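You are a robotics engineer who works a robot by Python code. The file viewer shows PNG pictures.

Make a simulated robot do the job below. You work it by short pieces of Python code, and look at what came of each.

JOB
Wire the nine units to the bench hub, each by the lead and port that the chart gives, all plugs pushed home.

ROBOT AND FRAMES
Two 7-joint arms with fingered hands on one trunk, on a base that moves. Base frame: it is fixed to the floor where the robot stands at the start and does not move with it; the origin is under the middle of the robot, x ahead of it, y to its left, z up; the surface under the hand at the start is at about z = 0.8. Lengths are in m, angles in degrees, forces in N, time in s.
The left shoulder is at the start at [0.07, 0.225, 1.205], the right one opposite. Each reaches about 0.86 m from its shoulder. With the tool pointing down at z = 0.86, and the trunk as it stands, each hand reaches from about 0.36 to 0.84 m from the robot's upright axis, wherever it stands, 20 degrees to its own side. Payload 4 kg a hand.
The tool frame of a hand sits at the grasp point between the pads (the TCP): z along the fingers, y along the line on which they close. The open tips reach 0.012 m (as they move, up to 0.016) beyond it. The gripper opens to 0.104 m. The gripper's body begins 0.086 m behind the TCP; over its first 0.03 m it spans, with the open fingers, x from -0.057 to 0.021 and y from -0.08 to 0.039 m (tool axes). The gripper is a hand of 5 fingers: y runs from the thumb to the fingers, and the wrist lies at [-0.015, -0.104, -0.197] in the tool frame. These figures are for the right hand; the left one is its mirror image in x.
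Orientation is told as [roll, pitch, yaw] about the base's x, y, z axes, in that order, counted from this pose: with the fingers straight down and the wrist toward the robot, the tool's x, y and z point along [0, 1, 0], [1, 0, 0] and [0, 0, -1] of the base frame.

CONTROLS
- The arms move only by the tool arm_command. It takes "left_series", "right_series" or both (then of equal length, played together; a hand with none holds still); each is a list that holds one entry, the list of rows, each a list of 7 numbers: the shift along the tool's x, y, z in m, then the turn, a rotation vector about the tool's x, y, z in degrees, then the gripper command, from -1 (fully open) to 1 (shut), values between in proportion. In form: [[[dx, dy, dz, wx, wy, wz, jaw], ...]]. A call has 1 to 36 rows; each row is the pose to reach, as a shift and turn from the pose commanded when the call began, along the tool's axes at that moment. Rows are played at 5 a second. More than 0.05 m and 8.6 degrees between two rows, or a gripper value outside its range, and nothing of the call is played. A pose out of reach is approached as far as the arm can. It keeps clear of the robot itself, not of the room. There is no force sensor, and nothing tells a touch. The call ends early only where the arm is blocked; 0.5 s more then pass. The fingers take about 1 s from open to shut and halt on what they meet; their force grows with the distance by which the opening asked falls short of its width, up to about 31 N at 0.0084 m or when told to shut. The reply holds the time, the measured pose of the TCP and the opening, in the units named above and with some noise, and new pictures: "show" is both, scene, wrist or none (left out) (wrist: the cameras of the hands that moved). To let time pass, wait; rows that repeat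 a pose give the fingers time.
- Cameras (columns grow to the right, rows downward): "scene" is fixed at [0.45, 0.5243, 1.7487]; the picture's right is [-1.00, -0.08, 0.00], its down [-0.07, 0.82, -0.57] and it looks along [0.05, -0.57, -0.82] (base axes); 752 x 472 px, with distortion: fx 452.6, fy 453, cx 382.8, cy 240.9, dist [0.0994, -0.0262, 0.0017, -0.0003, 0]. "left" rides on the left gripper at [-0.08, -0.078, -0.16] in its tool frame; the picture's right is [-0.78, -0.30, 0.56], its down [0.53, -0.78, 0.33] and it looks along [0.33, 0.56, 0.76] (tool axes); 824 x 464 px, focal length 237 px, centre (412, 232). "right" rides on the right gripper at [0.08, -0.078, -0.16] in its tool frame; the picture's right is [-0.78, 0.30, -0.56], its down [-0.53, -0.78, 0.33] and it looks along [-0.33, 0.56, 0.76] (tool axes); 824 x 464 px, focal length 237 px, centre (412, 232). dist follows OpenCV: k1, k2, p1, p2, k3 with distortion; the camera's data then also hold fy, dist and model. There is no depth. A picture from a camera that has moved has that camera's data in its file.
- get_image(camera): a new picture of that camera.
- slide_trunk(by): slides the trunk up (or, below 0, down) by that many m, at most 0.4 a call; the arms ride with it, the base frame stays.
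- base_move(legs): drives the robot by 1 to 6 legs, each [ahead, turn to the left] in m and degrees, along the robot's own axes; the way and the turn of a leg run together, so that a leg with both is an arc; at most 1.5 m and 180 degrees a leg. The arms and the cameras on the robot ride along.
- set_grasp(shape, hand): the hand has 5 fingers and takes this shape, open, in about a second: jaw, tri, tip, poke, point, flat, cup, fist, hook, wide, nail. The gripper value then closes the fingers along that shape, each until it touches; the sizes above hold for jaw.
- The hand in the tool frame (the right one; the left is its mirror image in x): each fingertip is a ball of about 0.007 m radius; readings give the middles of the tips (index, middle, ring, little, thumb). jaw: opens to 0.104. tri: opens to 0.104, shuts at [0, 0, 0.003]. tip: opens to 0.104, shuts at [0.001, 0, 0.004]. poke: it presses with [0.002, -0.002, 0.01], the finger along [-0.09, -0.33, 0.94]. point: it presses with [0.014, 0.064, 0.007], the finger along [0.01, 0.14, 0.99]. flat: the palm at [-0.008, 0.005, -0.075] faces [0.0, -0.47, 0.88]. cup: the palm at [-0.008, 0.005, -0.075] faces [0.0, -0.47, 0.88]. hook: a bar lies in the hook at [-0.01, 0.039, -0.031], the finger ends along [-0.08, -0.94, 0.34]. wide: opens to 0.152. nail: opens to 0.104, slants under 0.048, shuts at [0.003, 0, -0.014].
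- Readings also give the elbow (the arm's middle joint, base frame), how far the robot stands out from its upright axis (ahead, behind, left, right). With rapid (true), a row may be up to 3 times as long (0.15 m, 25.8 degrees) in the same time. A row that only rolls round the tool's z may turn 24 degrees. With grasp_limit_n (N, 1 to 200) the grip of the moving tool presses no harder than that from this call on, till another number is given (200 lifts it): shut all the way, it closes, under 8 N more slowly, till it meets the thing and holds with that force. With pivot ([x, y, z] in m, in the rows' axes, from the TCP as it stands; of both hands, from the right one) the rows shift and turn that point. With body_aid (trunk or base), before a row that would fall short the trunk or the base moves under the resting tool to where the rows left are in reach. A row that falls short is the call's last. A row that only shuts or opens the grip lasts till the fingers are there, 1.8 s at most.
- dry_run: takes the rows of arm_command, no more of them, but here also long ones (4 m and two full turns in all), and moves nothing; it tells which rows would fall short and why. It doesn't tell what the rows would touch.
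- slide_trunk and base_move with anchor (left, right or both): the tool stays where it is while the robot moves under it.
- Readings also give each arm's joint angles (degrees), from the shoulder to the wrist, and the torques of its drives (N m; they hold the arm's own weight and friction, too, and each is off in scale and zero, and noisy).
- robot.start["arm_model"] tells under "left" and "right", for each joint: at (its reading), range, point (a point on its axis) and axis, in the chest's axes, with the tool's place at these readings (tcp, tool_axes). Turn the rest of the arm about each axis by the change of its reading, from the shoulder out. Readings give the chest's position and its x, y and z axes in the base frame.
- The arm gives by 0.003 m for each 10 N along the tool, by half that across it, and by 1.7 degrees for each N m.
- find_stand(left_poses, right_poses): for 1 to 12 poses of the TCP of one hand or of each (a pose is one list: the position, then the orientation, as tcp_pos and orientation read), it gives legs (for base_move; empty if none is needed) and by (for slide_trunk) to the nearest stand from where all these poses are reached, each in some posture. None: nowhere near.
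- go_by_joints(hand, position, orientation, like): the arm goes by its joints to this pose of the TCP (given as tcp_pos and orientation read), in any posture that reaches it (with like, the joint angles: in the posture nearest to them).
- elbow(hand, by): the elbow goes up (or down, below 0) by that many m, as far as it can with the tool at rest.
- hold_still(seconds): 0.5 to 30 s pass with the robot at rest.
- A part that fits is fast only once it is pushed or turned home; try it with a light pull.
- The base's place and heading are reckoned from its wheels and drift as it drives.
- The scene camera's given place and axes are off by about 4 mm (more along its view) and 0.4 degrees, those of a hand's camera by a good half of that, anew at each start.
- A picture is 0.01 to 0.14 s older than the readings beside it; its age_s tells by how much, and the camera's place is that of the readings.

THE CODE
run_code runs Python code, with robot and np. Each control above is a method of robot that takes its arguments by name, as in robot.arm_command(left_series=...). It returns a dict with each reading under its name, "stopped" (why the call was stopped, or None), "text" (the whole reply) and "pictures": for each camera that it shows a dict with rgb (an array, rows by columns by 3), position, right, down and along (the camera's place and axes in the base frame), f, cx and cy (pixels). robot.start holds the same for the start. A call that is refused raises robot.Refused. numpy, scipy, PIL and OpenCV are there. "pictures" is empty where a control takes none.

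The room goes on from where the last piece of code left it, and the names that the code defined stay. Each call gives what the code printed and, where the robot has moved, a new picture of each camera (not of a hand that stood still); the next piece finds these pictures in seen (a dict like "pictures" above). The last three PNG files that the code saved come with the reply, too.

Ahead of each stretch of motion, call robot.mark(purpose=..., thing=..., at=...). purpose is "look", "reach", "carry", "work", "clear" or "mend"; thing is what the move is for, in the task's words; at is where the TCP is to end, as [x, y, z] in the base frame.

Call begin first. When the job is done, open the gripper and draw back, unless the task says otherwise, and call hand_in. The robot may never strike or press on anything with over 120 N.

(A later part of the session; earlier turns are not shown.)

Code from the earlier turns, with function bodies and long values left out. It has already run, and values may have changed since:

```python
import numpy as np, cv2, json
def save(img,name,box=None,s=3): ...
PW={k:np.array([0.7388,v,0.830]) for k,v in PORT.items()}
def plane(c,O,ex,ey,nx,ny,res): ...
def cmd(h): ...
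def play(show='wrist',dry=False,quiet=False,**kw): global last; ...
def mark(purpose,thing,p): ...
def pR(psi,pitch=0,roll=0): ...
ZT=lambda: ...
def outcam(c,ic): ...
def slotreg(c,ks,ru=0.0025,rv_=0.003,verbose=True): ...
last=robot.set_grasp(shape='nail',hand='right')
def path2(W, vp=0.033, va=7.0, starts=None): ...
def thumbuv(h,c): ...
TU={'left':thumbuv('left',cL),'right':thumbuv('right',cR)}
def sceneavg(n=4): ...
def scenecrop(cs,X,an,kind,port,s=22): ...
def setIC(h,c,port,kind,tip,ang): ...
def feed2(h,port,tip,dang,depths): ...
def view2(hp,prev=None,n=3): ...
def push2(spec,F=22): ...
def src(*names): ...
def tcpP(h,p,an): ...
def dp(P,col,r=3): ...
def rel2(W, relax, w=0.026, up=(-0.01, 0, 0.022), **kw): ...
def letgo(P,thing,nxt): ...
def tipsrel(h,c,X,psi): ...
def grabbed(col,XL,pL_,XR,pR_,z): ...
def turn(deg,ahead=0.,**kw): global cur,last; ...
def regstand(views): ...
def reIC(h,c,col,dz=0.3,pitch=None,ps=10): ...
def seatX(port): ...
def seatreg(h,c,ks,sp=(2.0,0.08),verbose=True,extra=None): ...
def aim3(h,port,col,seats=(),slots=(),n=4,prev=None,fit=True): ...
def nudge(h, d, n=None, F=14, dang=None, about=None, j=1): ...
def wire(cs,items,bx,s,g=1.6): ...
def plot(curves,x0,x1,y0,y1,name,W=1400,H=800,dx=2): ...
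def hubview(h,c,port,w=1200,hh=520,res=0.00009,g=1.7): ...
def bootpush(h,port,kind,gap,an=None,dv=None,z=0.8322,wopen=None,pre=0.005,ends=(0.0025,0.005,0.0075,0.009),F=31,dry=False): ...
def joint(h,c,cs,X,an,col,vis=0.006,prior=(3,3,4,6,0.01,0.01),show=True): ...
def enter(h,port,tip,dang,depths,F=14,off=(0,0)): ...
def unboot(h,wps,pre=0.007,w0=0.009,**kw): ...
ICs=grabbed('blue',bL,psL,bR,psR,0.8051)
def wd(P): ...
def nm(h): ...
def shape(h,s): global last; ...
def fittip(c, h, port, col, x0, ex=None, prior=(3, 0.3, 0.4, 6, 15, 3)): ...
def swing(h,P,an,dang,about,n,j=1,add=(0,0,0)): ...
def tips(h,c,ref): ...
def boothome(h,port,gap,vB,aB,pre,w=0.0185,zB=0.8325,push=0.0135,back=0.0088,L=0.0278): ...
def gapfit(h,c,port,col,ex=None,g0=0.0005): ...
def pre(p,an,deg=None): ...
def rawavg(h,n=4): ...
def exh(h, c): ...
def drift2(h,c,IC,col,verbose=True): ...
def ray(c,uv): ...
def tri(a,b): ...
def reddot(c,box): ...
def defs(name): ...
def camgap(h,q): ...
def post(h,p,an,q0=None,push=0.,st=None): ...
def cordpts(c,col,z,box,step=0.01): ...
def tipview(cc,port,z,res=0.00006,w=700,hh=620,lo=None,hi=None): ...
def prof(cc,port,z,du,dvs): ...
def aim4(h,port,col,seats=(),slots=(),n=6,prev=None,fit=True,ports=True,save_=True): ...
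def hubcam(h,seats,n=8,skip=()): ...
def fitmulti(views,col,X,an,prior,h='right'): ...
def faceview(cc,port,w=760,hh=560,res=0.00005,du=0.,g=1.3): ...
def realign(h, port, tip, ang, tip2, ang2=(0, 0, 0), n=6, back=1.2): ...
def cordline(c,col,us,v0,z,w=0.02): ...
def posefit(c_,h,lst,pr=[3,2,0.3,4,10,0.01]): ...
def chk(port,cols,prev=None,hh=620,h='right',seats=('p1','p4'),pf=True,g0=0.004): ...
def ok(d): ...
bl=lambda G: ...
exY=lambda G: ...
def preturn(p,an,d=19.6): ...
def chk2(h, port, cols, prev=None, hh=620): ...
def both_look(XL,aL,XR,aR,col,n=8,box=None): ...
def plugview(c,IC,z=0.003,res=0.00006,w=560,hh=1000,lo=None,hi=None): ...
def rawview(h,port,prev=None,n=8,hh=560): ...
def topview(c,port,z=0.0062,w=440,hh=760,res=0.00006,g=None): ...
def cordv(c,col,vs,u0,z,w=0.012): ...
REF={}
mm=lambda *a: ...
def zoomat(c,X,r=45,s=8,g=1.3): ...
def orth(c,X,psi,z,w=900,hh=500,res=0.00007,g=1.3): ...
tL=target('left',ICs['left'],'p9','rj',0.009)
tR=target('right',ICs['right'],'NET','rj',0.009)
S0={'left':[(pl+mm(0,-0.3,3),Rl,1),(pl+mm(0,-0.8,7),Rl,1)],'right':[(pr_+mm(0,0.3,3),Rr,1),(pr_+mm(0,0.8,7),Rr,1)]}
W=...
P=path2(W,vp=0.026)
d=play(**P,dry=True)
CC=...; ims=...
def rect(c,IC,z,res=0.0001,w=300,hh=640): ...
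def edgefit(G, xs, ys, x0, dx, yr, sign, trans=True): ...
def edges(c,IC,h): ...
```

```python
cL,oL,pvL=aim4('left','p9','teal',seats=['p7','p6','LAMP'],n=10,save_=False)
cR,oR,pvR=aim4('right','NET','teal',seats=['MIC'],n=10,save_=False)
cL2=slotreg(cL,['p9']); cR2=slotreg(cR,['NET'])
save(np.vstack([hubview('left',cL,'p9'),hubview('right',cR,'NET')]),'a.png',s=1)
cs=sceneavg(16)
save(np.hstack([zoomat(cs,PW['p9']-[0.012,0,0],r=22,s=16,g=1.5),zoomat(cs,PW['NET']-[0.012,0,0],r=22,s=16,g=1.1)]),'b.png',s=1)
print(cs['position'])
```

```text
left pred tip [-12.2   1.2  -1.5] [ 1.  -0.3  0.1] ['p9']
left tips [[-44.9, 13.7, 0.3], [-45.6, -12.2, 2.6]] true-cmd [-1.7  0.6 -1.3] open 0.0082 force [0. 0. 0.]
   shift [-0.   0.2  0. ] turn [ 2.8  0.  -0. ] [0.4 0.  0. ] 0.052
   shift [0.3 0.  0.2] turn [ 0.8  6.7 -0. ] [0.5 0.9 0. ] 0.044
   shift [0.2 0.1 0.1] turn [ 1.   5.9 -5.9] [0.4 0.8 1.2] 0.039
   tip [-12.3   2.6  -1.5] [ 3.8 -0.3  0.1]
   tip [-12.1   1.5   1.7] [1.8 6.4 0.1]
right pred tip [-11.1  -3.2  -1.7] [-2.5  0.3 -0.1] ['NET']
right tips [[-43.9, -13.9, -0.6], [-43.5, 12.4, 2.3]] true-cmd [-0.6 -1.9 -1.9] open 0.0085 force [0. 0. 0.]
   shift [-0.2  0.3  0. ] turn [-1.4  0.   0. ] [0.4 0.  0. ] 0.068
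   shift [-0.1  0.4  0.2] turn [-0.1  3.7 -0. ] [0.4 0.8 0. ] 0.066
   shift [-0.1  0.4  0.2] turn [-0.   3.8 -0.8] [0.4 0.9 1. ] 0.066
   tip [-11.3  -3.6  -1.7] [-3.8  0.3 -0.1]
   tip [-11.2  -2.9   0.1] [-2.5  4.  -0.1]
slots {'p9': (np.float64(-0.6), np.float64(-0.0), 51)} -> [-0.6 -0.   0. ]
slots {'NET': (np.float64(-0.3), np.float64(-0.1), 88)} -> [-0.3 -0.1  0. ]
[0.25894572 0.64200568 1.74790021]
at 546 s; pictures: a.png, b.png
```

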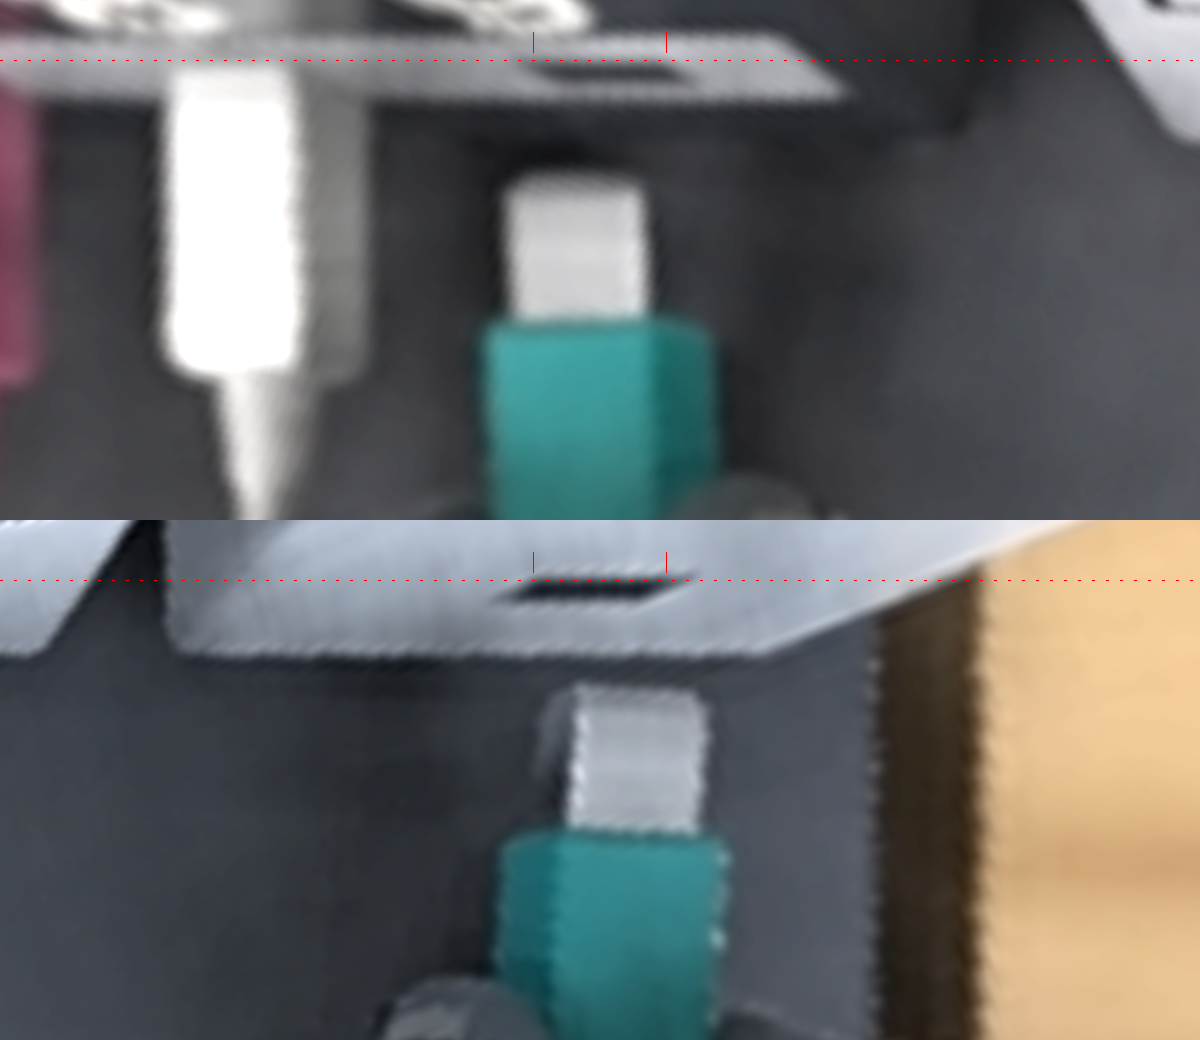

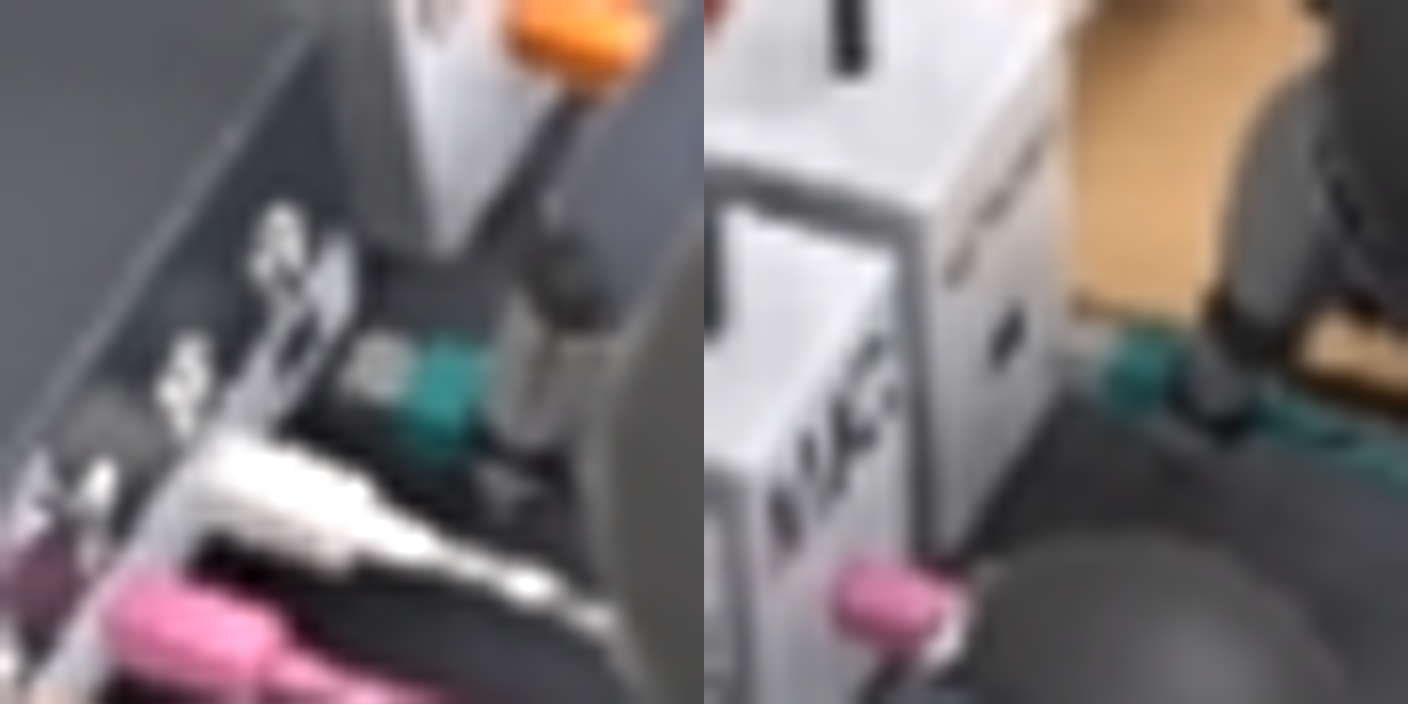

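```python
def scene_top(cs,port,z,g=1.6,w=700,hh=700,res=0.0001):
    X=PW[port]; im=np.clip(plane(cs,[X[0]-0.018,X[1],X[2]+z],[0,-1,0],[-1,0,0],w,hh,res)*g,0,255).astype(np.uint8).copy()
    for du in range(-50,15,5):
        for dv in range(-30,31,5): cv2.circle(im,(int(w/2-dv*1e-3/res),int(hh/2-(du+18)*1e-3/res)),2 if (dv==0 or du==0) else 1,(255,0,0),-1)
    return im
save(np.hstack([scene_top(cs,'p9',0),scene_top(cs,'NET',0,g=1.1)]),'a.png',s=1)
X=PW['p9']; I=plane(cs,[X[0]-0.018,X[1],X[2]],[0,-1,0],[-1,0,0],300,300,0.0002).astype(float); us=-18+(149.5-np.arange(300))*0.2; vs=(149.5-np.arange(300))*0.2
L=I.mean(-1); Rr=I[...,0]; T=(I[...,1]+I[...,2])/2-I[...,0]
def cen(G,ur,vr,sign=1,f=0.4):
    m=(us[:,None]>ur[0])&(us[:,None]<ur[1])&(vs[None]>vr[0])&(vs[None]<vr[1]); g=G*sign; lo,hi=np.percentile(g[m],15),g[m].max(); w=np.clip(g-lo-f*(hi-lo),0,None)*m
    return round(float((w*us[:,None]).sum()/w.sum()),2),round(float((w*vs[None]).sum()/w.sum()),2)
print('tip',cen(Rr,(-22,-8),(-14,12)),'body',cen(T,(-36,-20),(-16,18)))
print((cs['position']-X)/(cs['position']-X)[2])
```

```text
tip (-14.75, -0.71) body (-27.07, 0.04)
[-0.52281594  0.71595724  1.        ]
at 546 s; pictures: a.png
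```

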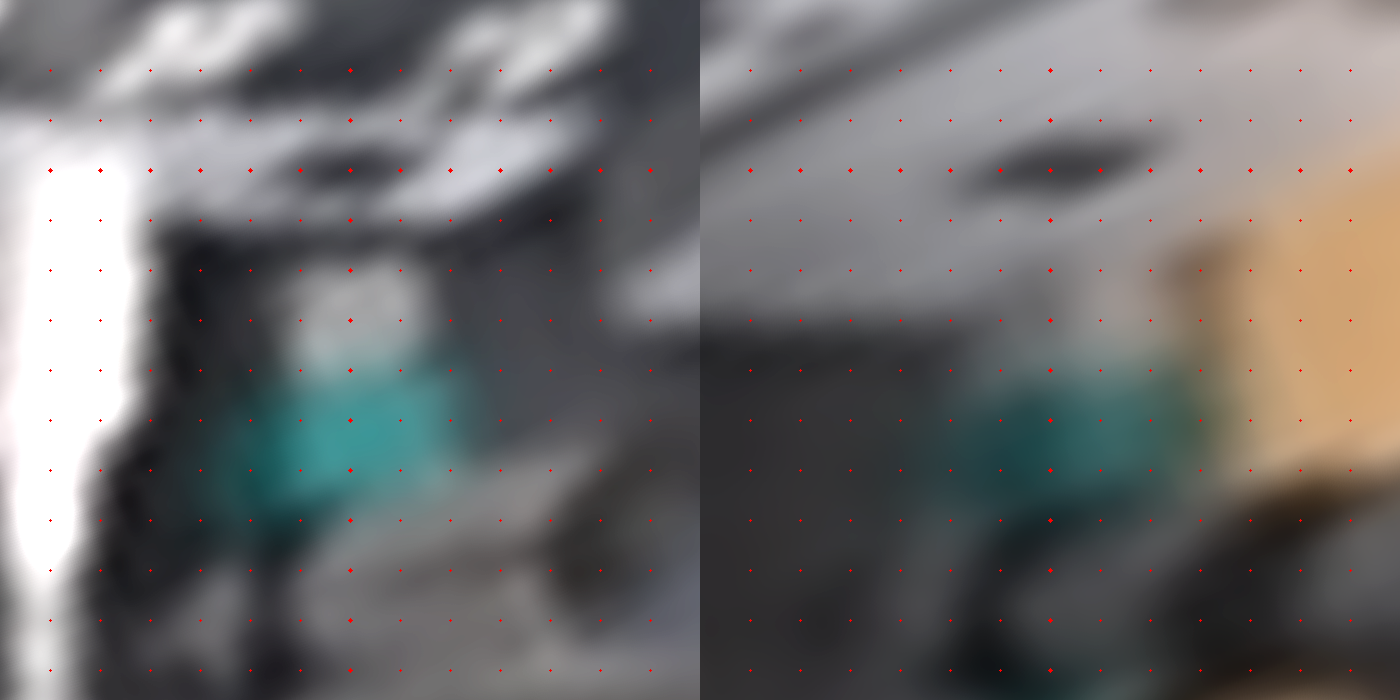

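```python
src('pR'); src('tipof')
for h_ in('left','right'):
    for nm_,c_ in(('ref',REF[h_]),('now',CC[h_])):
        im,xs,ys=rect(c_,ICs[h_],0.0055,w=360); X,an=outcam(c_,ICs[h_]); v=pR(*an).T@(c_['position']-X)
        m=(xs>5)&(xs<11); pr=im[m].mean(0); T=(pr[:,1]+pr[:,2])/2-pr[:,0]; Tn=T/(pr.mean(1)+15)
        print(h_,nm_,'view',np.round(v/v[2],3)); print(np.round(ys[20:340:8],1).tolist()) if nm_=='ref' else None
        print(np.round(pr[20:340:8,1]).astype(int).tolist()); print(np.round(T[20:340:8]).astype(int).tolist())
```

```text
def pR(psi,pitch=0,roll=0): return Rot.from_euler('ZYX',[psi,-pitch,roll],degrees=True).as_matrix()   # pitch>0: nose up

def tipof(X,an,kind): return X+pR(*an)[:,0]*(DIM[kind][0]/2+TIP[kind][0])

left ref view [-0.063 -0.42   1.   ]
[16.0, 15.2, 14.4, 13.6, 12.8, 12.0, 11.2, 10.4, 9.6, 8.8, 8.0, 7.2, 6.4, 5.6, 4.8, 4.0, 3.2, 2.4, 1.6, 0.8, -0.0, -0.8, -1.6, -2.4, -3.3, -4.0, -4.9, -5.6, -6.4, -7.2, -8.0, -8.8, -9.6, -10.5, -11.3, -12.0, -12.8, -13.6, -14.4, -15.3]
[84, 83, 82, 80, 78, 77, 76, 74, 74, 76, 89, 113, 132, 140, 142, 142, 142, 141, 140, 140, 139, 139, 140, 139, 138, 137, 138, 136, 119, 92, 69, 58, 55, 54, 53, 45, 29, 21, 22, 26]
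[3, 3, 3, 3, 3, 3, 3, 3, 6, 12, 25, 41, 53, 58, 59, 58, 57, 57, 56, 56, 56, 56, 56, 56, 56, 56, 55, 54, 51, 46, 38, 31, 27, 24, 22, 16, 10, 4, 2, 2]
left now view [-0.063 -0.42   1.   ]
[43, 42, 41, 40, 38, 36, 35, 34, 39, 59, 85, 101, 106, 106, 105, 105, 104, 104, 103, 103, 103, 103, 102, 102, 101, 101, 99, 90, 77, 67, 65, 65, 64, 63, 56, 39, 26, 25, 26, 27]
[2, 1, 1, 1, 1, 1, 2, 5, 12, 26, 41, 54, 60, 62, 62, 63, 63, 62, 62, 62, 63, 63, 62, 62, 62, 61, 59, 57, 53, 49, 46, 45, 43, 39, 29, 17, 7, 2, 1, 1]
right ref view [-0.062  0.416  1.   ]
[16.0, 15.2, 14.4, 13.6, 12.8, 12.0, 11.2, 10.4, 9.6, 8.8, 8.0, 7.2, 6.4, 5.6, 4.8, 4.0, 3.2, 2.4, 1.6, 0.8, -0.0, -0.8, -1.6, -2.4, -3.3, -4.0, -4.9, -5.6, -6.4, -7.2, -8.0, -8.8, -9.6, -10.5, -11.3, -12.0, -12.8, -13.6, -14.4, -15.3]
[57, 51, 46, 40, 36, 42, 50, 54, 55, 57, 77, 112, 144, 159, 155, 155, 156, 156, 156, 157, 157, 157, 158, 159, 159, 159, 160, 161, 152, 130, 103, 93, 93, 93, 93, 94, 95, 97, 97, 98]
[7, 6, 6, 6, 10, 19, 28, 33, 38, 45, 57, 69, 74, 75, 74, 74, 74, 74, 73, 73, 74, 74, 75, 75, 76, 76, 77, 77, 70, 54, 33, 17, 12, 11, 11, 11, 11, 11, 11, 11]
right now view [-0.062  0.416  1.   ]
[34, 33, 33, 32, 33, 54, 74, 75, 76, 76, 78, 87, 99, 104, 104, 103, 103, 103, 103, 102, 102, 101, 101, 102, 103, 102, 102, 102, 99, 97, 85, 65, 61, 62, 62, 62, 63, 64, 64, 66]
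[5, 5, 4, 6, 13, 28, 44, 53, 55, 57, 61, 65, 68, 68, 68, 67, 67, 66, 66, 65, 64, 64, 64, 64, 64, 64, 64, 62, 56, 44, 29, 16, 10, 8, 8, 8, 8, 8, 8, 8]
at 546 s; pictures: none, as the robot has not moved
```

```python
def enterS(h,port,tip,dang,depths,off=(0,0)):
    p0,R0=cmd(h); D=pR(*dang); T=PW[port]+np.array(tip)*1e-3
    return [(PW[port]+np.array([d_,off[0],off[1]])*1e-3+D@(p0-T),D@R0,1) for d_ in depths]
dep=[-8,-4.5,-2.5]
SL=enterS('left','p9',(-12.0,1.75,-0.3),(-1.7,-1.8,2.3),dep); SR=enterS('right','NET',(-11.2,-3.3,-0.9),(2.3,-1.2,-1.8),dep)
d=play(left=SL,right=SR,dry=True)
if ok(d):
    mark('work','teal lead, plugs into hub port 9 and the network unit',SL[-1][0]+mm(14,0,0))
    play(left=SL,right=SR,grasp_limit_n=11)
    cL,oL,pvL=aim4('left','p9','teal',seats=['p7','p6','LAMP'],n=10,save_=False)
    cR,oR,pvR=aim4('right','NET','teal',seats=['MIC'],n=10,save_=False)
    save(np.vstack([pvL,pvR]),'a.png',s=1)
    cs=sceneavg(16); save(np.hstack([scene_top(cs,'p9',0),scene_top(cs,'NET',0,g=1.1)]),'b.png',s=1)
```

```text
3 rows: every row is in reach
left fingertips at the last pose, as now bent (base frame): [[0.668, -0.225, 0.835], [0.629, -0.229, 0.888], [0.612, -0.224, 0.888], [0.599, -0.222, 0.887], [0.659, -0.249, 0.836]]
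right fingertips at the last pose, as now bent (base frame): [[0.537, -0.618, 0.836], [0.508, -0.592, 0.888], [0.492, -0.583, 0.887], [0.48, -0.578, 0.886], [0.544, -0.593, 0.837]]
left t 546.7 stop None pos [ 0.7018 -0.0144  0.8402] ang [-0.5 25.3  2.2] err mm [ 0.5 -0.5  1.6] deg [-0.1 -0.1  0. ] open 0.0078
   q [72.5, -12.6, -102.3, 48.1, -128.5, 106.5, -6.8] tq [18.29, -2.44, 5.88, 2.69, -0.68, 0.98, -0.04] idx [-1.4 11.7  5.7] thumb [ -0.9 -15.2   2.4] chest z 1.2014
right t 546.7 stop None pos [ 0.7002 -0.4046  0.8387] ang [-0.4 25.9 -1.8] err mm [-1.  -0.2 -0.2] deg [ 0.1 -0.  -0.1] open 0.0085
   q [88.6, 39.3, -125.0, 77.2, -135.1, 63.3, -28.2] tq [16.04, 0.24, 8.1, -0.51, -1.08, 0.31, 0.0] idx [ 0.6 11.6  5.8] thumb [  1.2 -14.7   2.9] chest z 1.2014
left pred tip [-2.3 -1.6 -0.4] [-0.9 -1.7  2.3] ['p9']
left tips [[-34.5, 11.9, 2.8], [-36.7, -15.0, 4.5]] true-cmd [-1.3 -0.3 -0.6] open 0.0078 force [ 0.5 -0.4 -0.4]
   shift [-0.2 -0.2  0. ] turn [ 2.4  0.  -0. ] [0.4 0.  0. ] 0.048
   shift [ 0.1 -0.3  0.1] turn [ 0.1  6.1 -0. ] [0.5 0.9 0. ] 0.042
   shift [ 0.1 -0.3  0.1] turn [ 0.3  5.5 -4. ] [0.5 0.9 1.2] 0.039
   tip [-2.5 -0.7 -0.3] [ 1.6 -1.7  2.3]
   tip [-2.3 -1.9  2.5] [-0.7  4.4  2.3]
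right pred tip [-2.9 -1.2 -0.5] [-0.3 -1.2 -2.2] ['NET']
right tips [[-35.2, -13.0, 1.8], [-35.8, 13.4, 3.8]] true-cmd [-1.  -3.  -1.3] open 0.0085 force [ 1.8 -1.  -1.8]
   shift [-0.4  0.2  0. ] turn [-0.1  0.   0. ] [0.3 0.  0. ] 0.103
   shift [-0.2  0.3  0.1] turn [0.8 3.2 0. ] [0.4 0.8 0. ] 0.101
   shift [-0.3  0.1 -0.1] turn [1.  2.4 8.8] [0.4 0.7 0.9] 0.094
   tip [-3.3 -1.  -0.5] [-0.4 -1.2 -2.2]
   tip [-3.2 -0.4  1. ] [ 0.5  2.  -2.2]
at 547 s; pictures: scene, right, left, a.png, b.png
```

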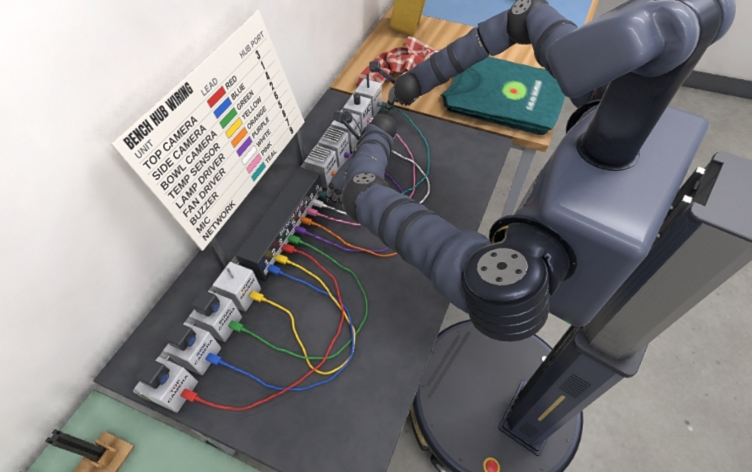

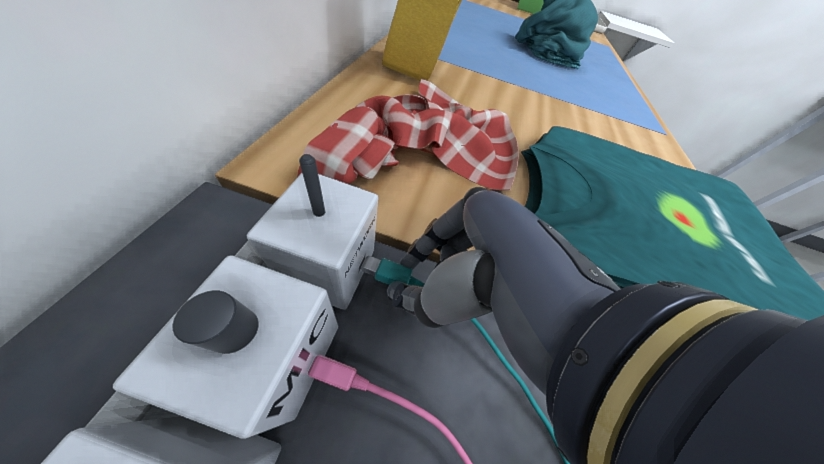

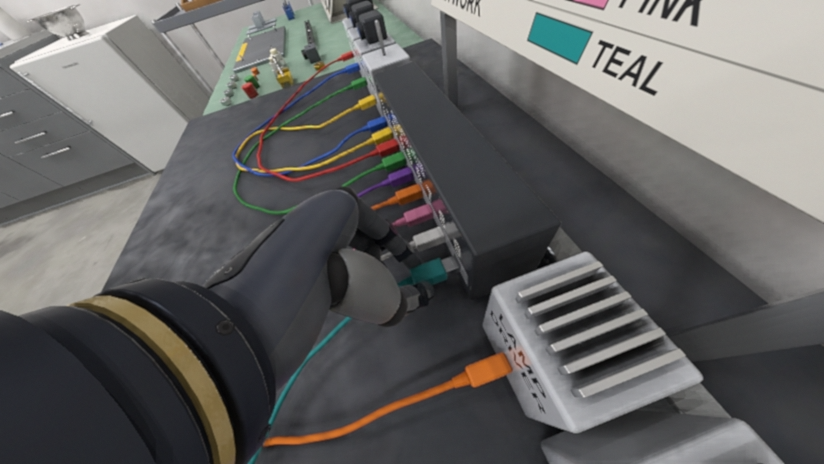

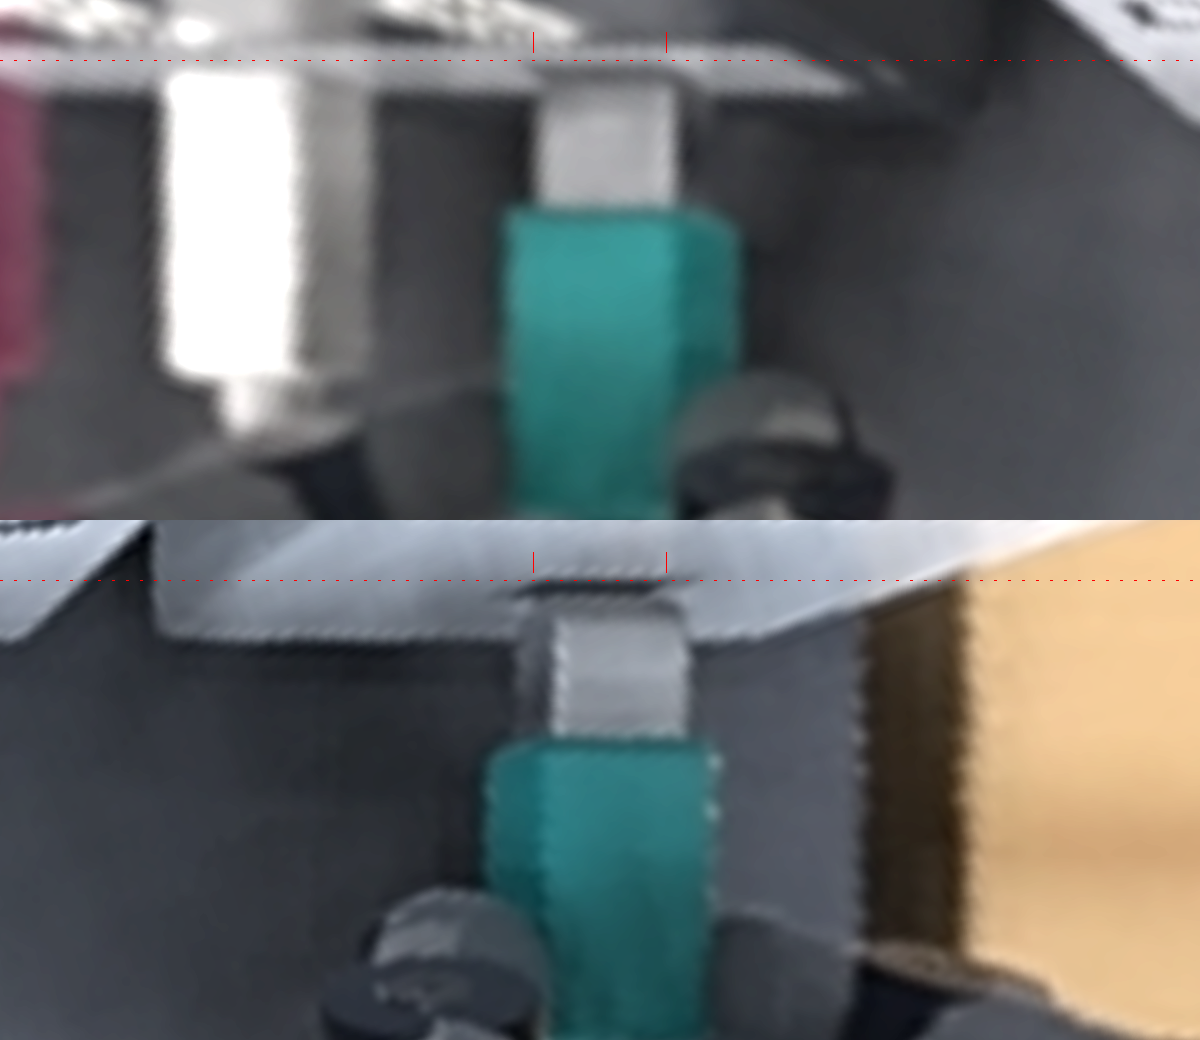

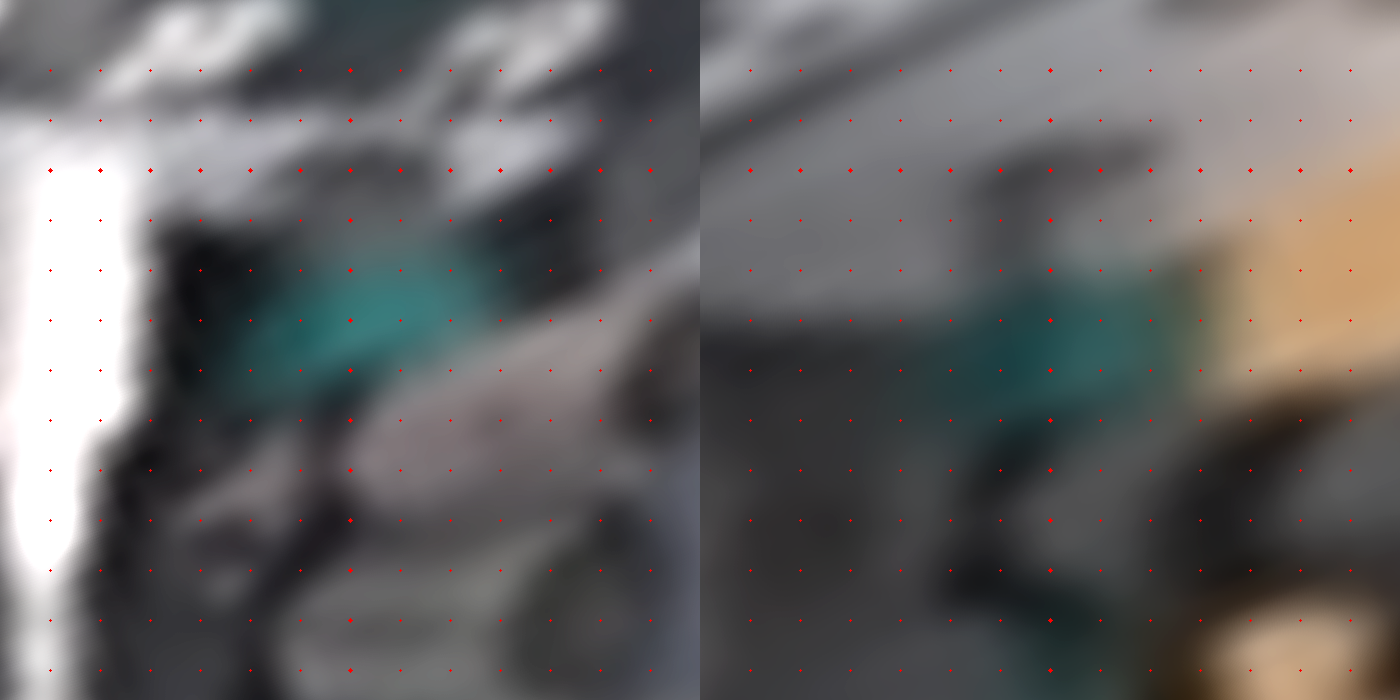

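```python
TQ0=last
dep=[-1.2,1.2,4]
SL=enterS('left','p9',(-2.4,-1.15,0.7),(0,0,0),dep); SR=enterS('right','NET',(-3.2,-0.55,0.2),(-0.3,0,0),dep)
play(left=SL,right=SR,grasp_limit_n=11,quiet=True)
cL,oL,pvL=aim4('left','p9','teal',seats=['p7','p6','LAMP'],n=10,save_=False)
cR,oR,pvR=aim4('right','NET','teal',seats=['MIC'],n=10,save_=False)
save(np.vstack([pvL,pvR]),'a.png',s=1)
```

```text
left pred tip [ 1.6 -0.3 -0.5] [-0.7 -1.7  2.3] ['p9']
left tips [[-31.7, 13.0, 2.9], [-32.1, -13.0, 3.6]] true-cmd [-3.8 -0.2 -0. ] open 0.0085 force [-4.6  0.4  1.6]
   shift [-0.7  0.   0. ] turn [ 2.1  0.  -0. ] [0.4 0.  0. ] 0.045
   shift [-0.4 -0.1  0.1] turn [-0.1  5.9 -0. ] [0.5 0.9 0. ] 0.039
   shift [-0.4 -0.1  0.1] turn [ 0.1  5.5 -3.4] [0.5 0.9 1.2] 0.037
   tip [ 0.8  0.6 -0.5] [ 1.4 -1.7  2.3]
   tip [ 1.1 -0.4  2.3] [-0.7  4.2  2.3]
right pred tip [ 3.  -1.  -5.1] [-0.3 -1.3 -2. ] ['NET']
right tips [[-29.3, -12.8, -2.7], [-29.8, 13.6, -0.7]] true-cmd [-2.3 -3.6 -5.6] open 0.0086 force [-2.8 -0.1 -0.8]
   shift [-1.   0.5 -0. ] turn [-0.3  0.  -0. ] [0.4 0.  0. ] 0.066
   shift [-1.   0.5 -0.1] turn [ 0.1  1.4 -0. ] [0.5 0.9 0. ] 0.066
   shift [-1.   0.5  0. ] turn [ 0.3  1.8 -2.2] [0.5 0.9 1.1] 0.065
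   tip [ 2.  -0.6 -5.1] [-0.6 -1.3 -2. ]
   tip [ 2.1 -0.5 -4.6] [-0.2  0.1 -2. ]
at 548 s; pictures: scene, right, left, a.png
```

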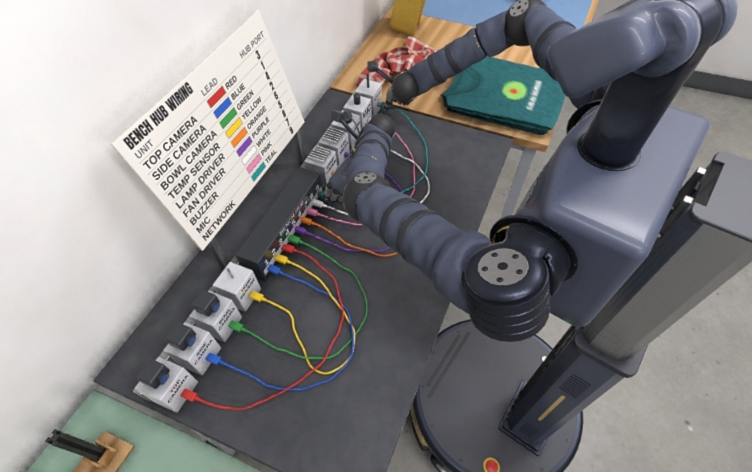

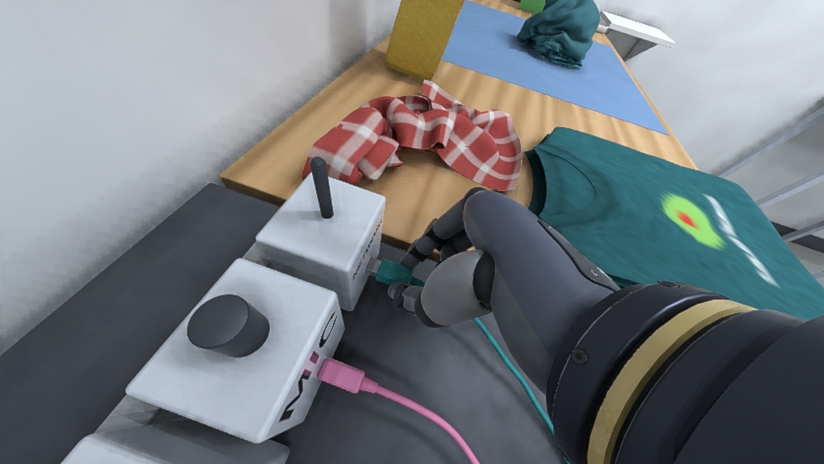

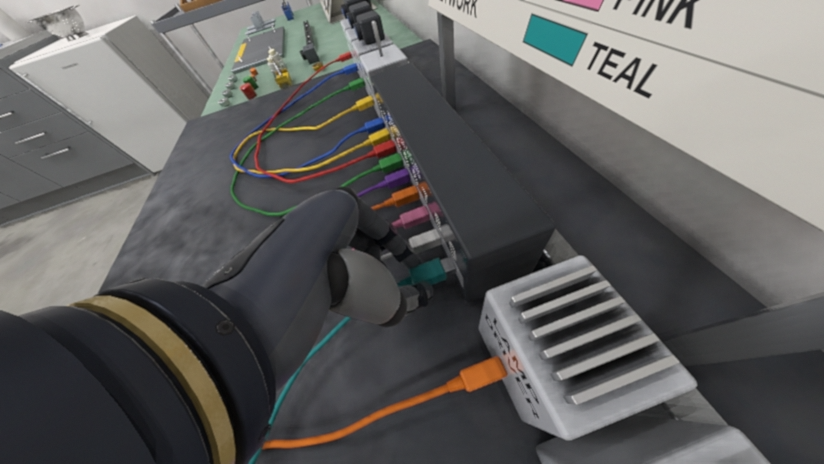

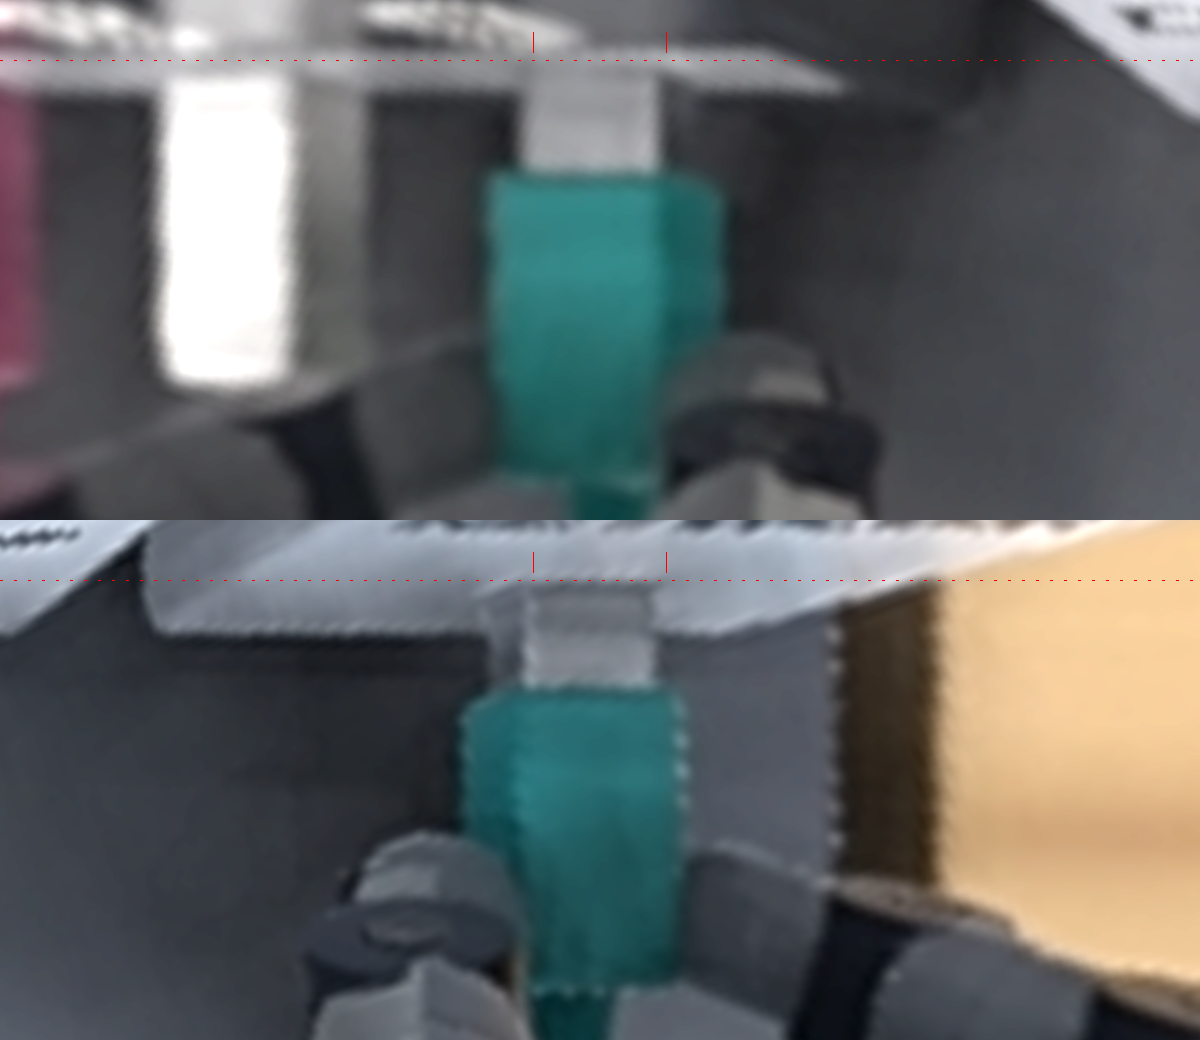

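```python
def nudgeS(h,d,n=None,dang=None,j=1):
    d=np.array(d,float)*1e-3; p0,R0=cmd(h); n=n or max(2,int(np.ceil(np.linalg.norm(d)/0.003))); S=[]
    for i in range(1,n+1):
        t=i/n; lat=min(1,1.6*t); D=np.eye(3) if dang is None else pR(*(np.array(dang)*lat)); S.append((p0+d*[t,lat,lat],D@R0,j))
    return S
def two(prev=None,hh=560,w=760):
    o={}; ims=[]
    for h_,pt in(('left','p9'),('right','NET')):
        c_=rawavg(h_,10); TU[h_]=thumbuv(h_,c_); tips(h_,c_,PW[pt]); o[h_]=c_; ims.append(hubview(h_,c_,pt,w=w,hh=hh))
    pv_=np.hstack(ims); save(pv_ if prev is None else np.vstack([prev,pv_]),'a.png',s=1); return o,pv_
o0,pv=two()
play(left=nudgeS('left',(3,0,0.2)),right=nudgeS('right',(3.5,0,0)),grasp_limit_n=13,quiet=True)
o1,pv=two(pv)
```

```text
left tips [[-30.2, 14.0, 2.6], [-30.6, -12.1, 3.3]] true-cmd [-2.3  0.7 -0.3] open 0.0085 force [-4.6  0.4  1.6]
right tips [[-28.4, -10.2, 4.4], [-28.9, 16.2, 6.5]] true-cmd [-1.4 -1.   1.5] open 0.0086 force [-2.8 -0.1 -0.8]
left tips [[-25.7, 15.0, 6.3], [-29.0, -9.1, 5.6]] true-cmd [-3.6  1.6  1. ] open 0.0074 force [-7.   3.7  1.4]
right tips [[-27.3, -11.5, 4.6], [-28.2, 14.1, 4.7]] true-cmd [-2.6 -2.3  0.1] open 0.0099 force [-5.6  0.4 -0. ]
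at 549 s; pictures: scene, a.png
```

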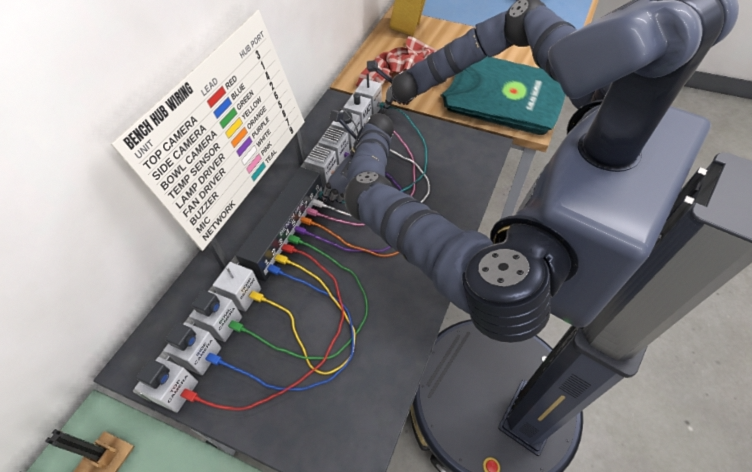

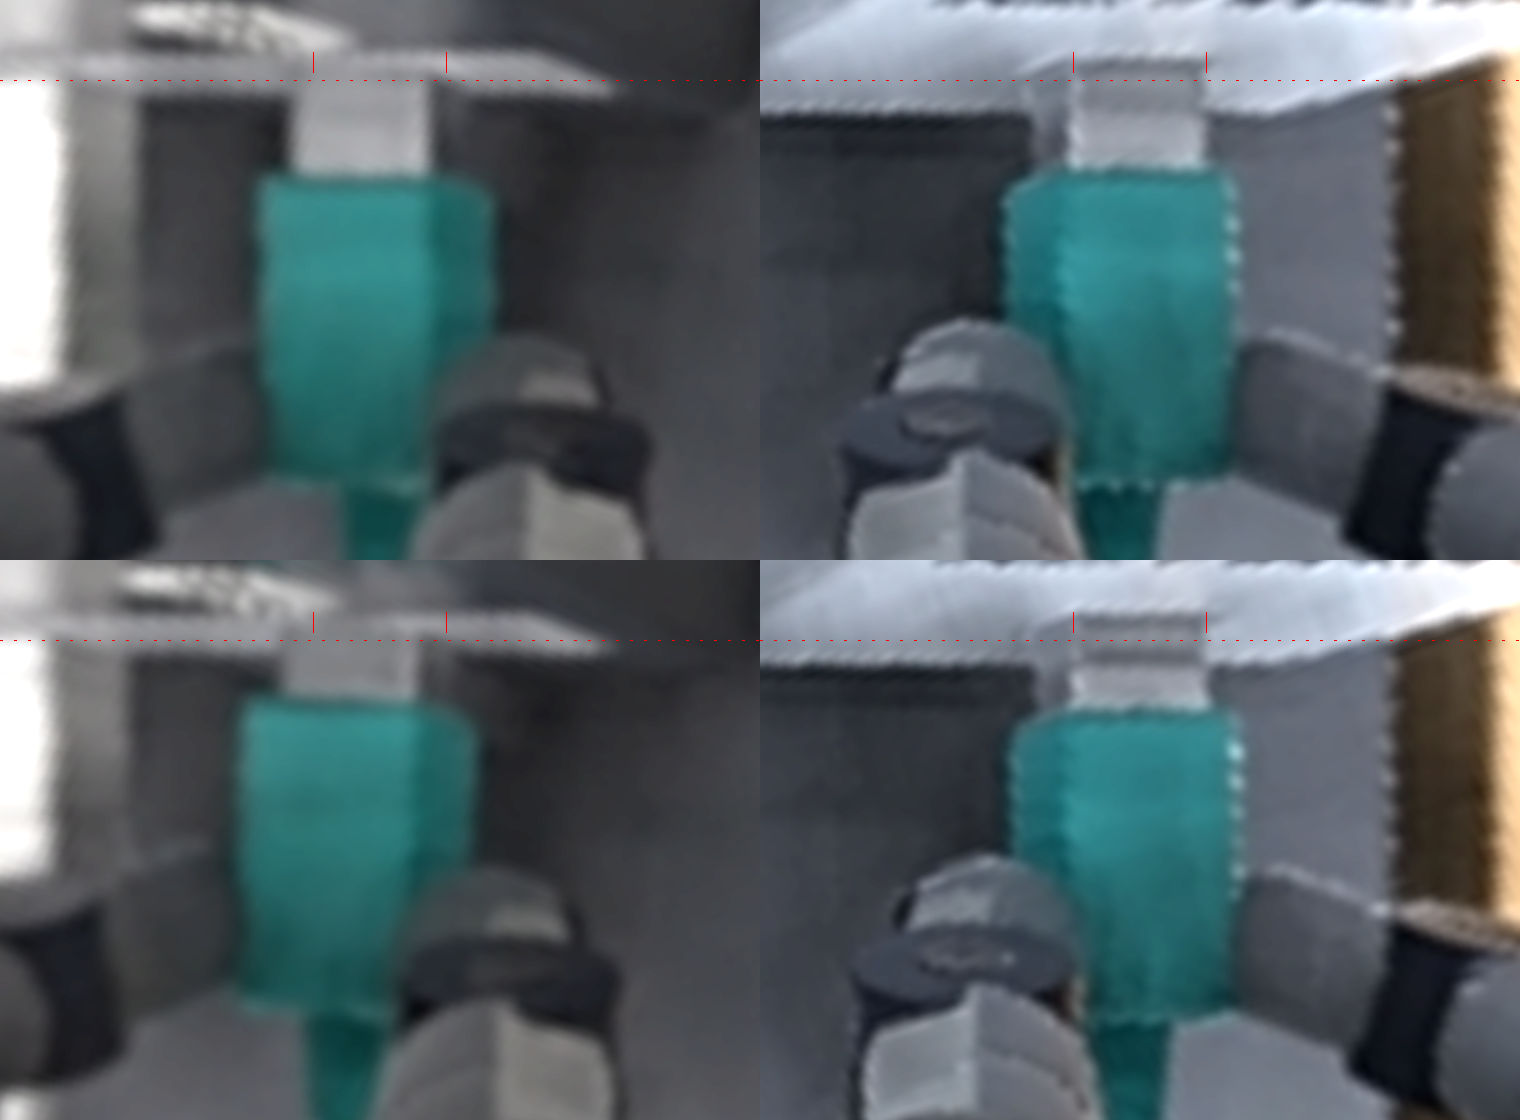

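```python
play(left=nudgeS('left',(4,-1.2,-1.0),dang=(1,0,0)),right=nudgeS('right',(4.5,0.3,0),dang=(-1,0,0)),grasp_limit_n=17,quiet=True)
o1,pv=two(pv)
```

```text
left tips [[-25.1, 11.3, 5.1], [-26.2, -12.9, 5.5]] true-cmd [-4.4  0.4  1.7] open 0.0073 force [-10.3   0.9   4.2]
right tips [[-24.5, -11.9, 4.9], [-25.3, 13.8, 4.1]] true-cmd [-5.3 -2.3 -0. ] open 0.0097 force [-7.  -1.1 -1.9]
at 550 s; pictures: scene, left, a.png
```

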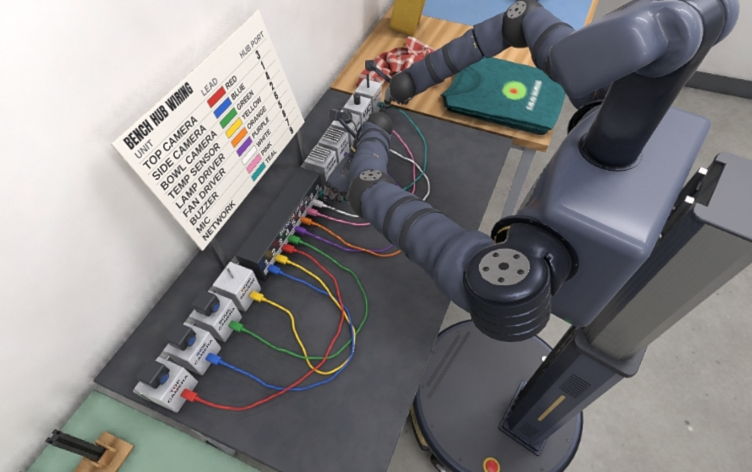

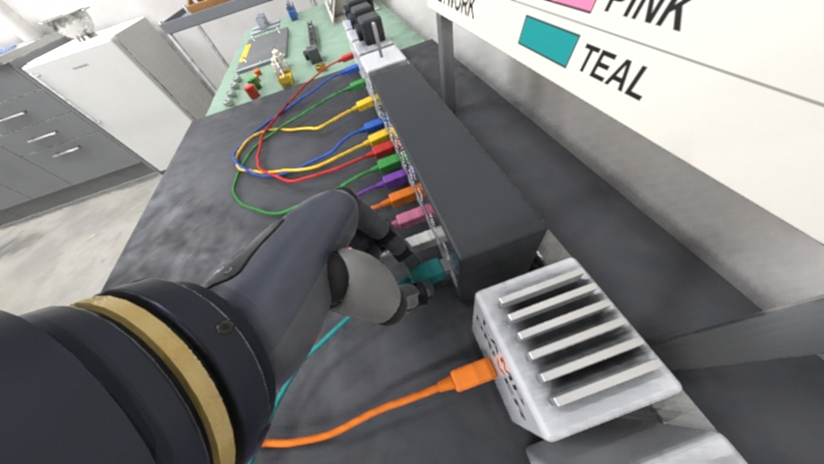

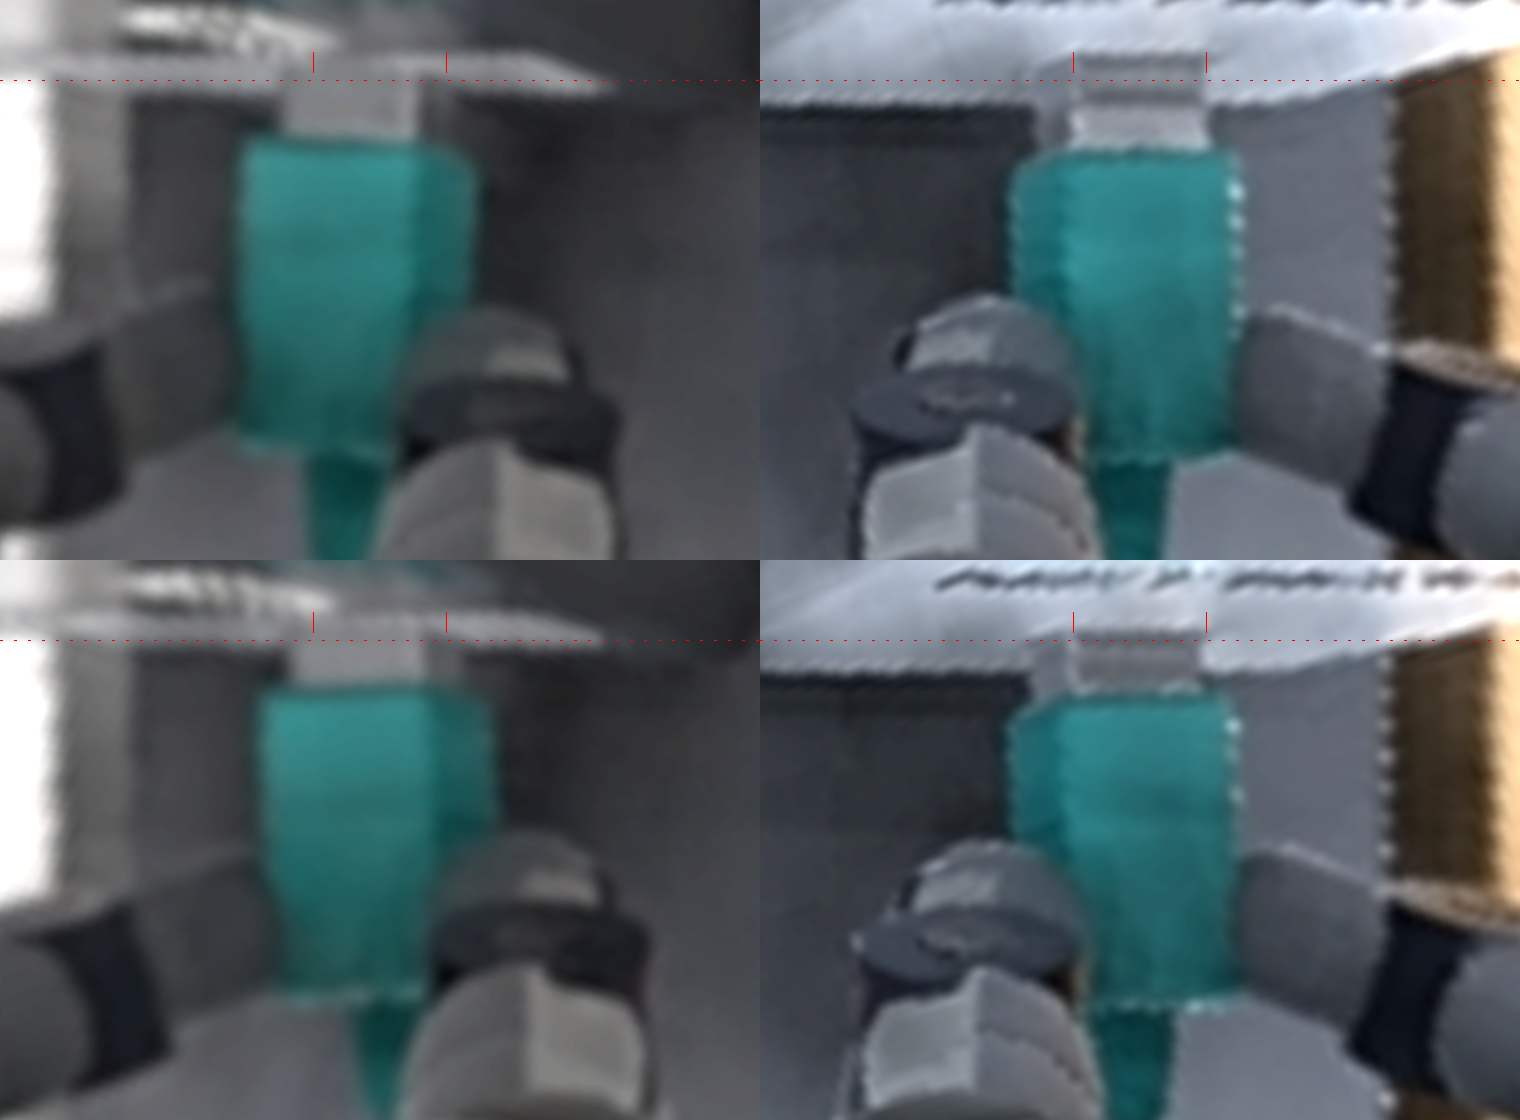

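```python
play(left=nudgeS('left',(2.0,0.6,1.4),n=2),right=nudgeS('right',(4.5,0.4,0),dang=(-1,0,0)),grasp_limit_n=20,quiet=True)
o1,pv=two(pv)
```

```text
left tips [[-25.2, 10.6, 5.5], [-25.8, -13.1, 5.6]] true-cmd [-6.5 -0.9  0.8] open 0.0073 force [-10.9  -0.8   2.3]
right tips [[-21.6, -11.1, 4.9], [-21.8, 14.6, 4.2]] true-cmd [-6.6 -1.9  0. ] open 0.0091 force [-12.    0.8  -1.1]
at 550 s; pictures: scene, a.png
```

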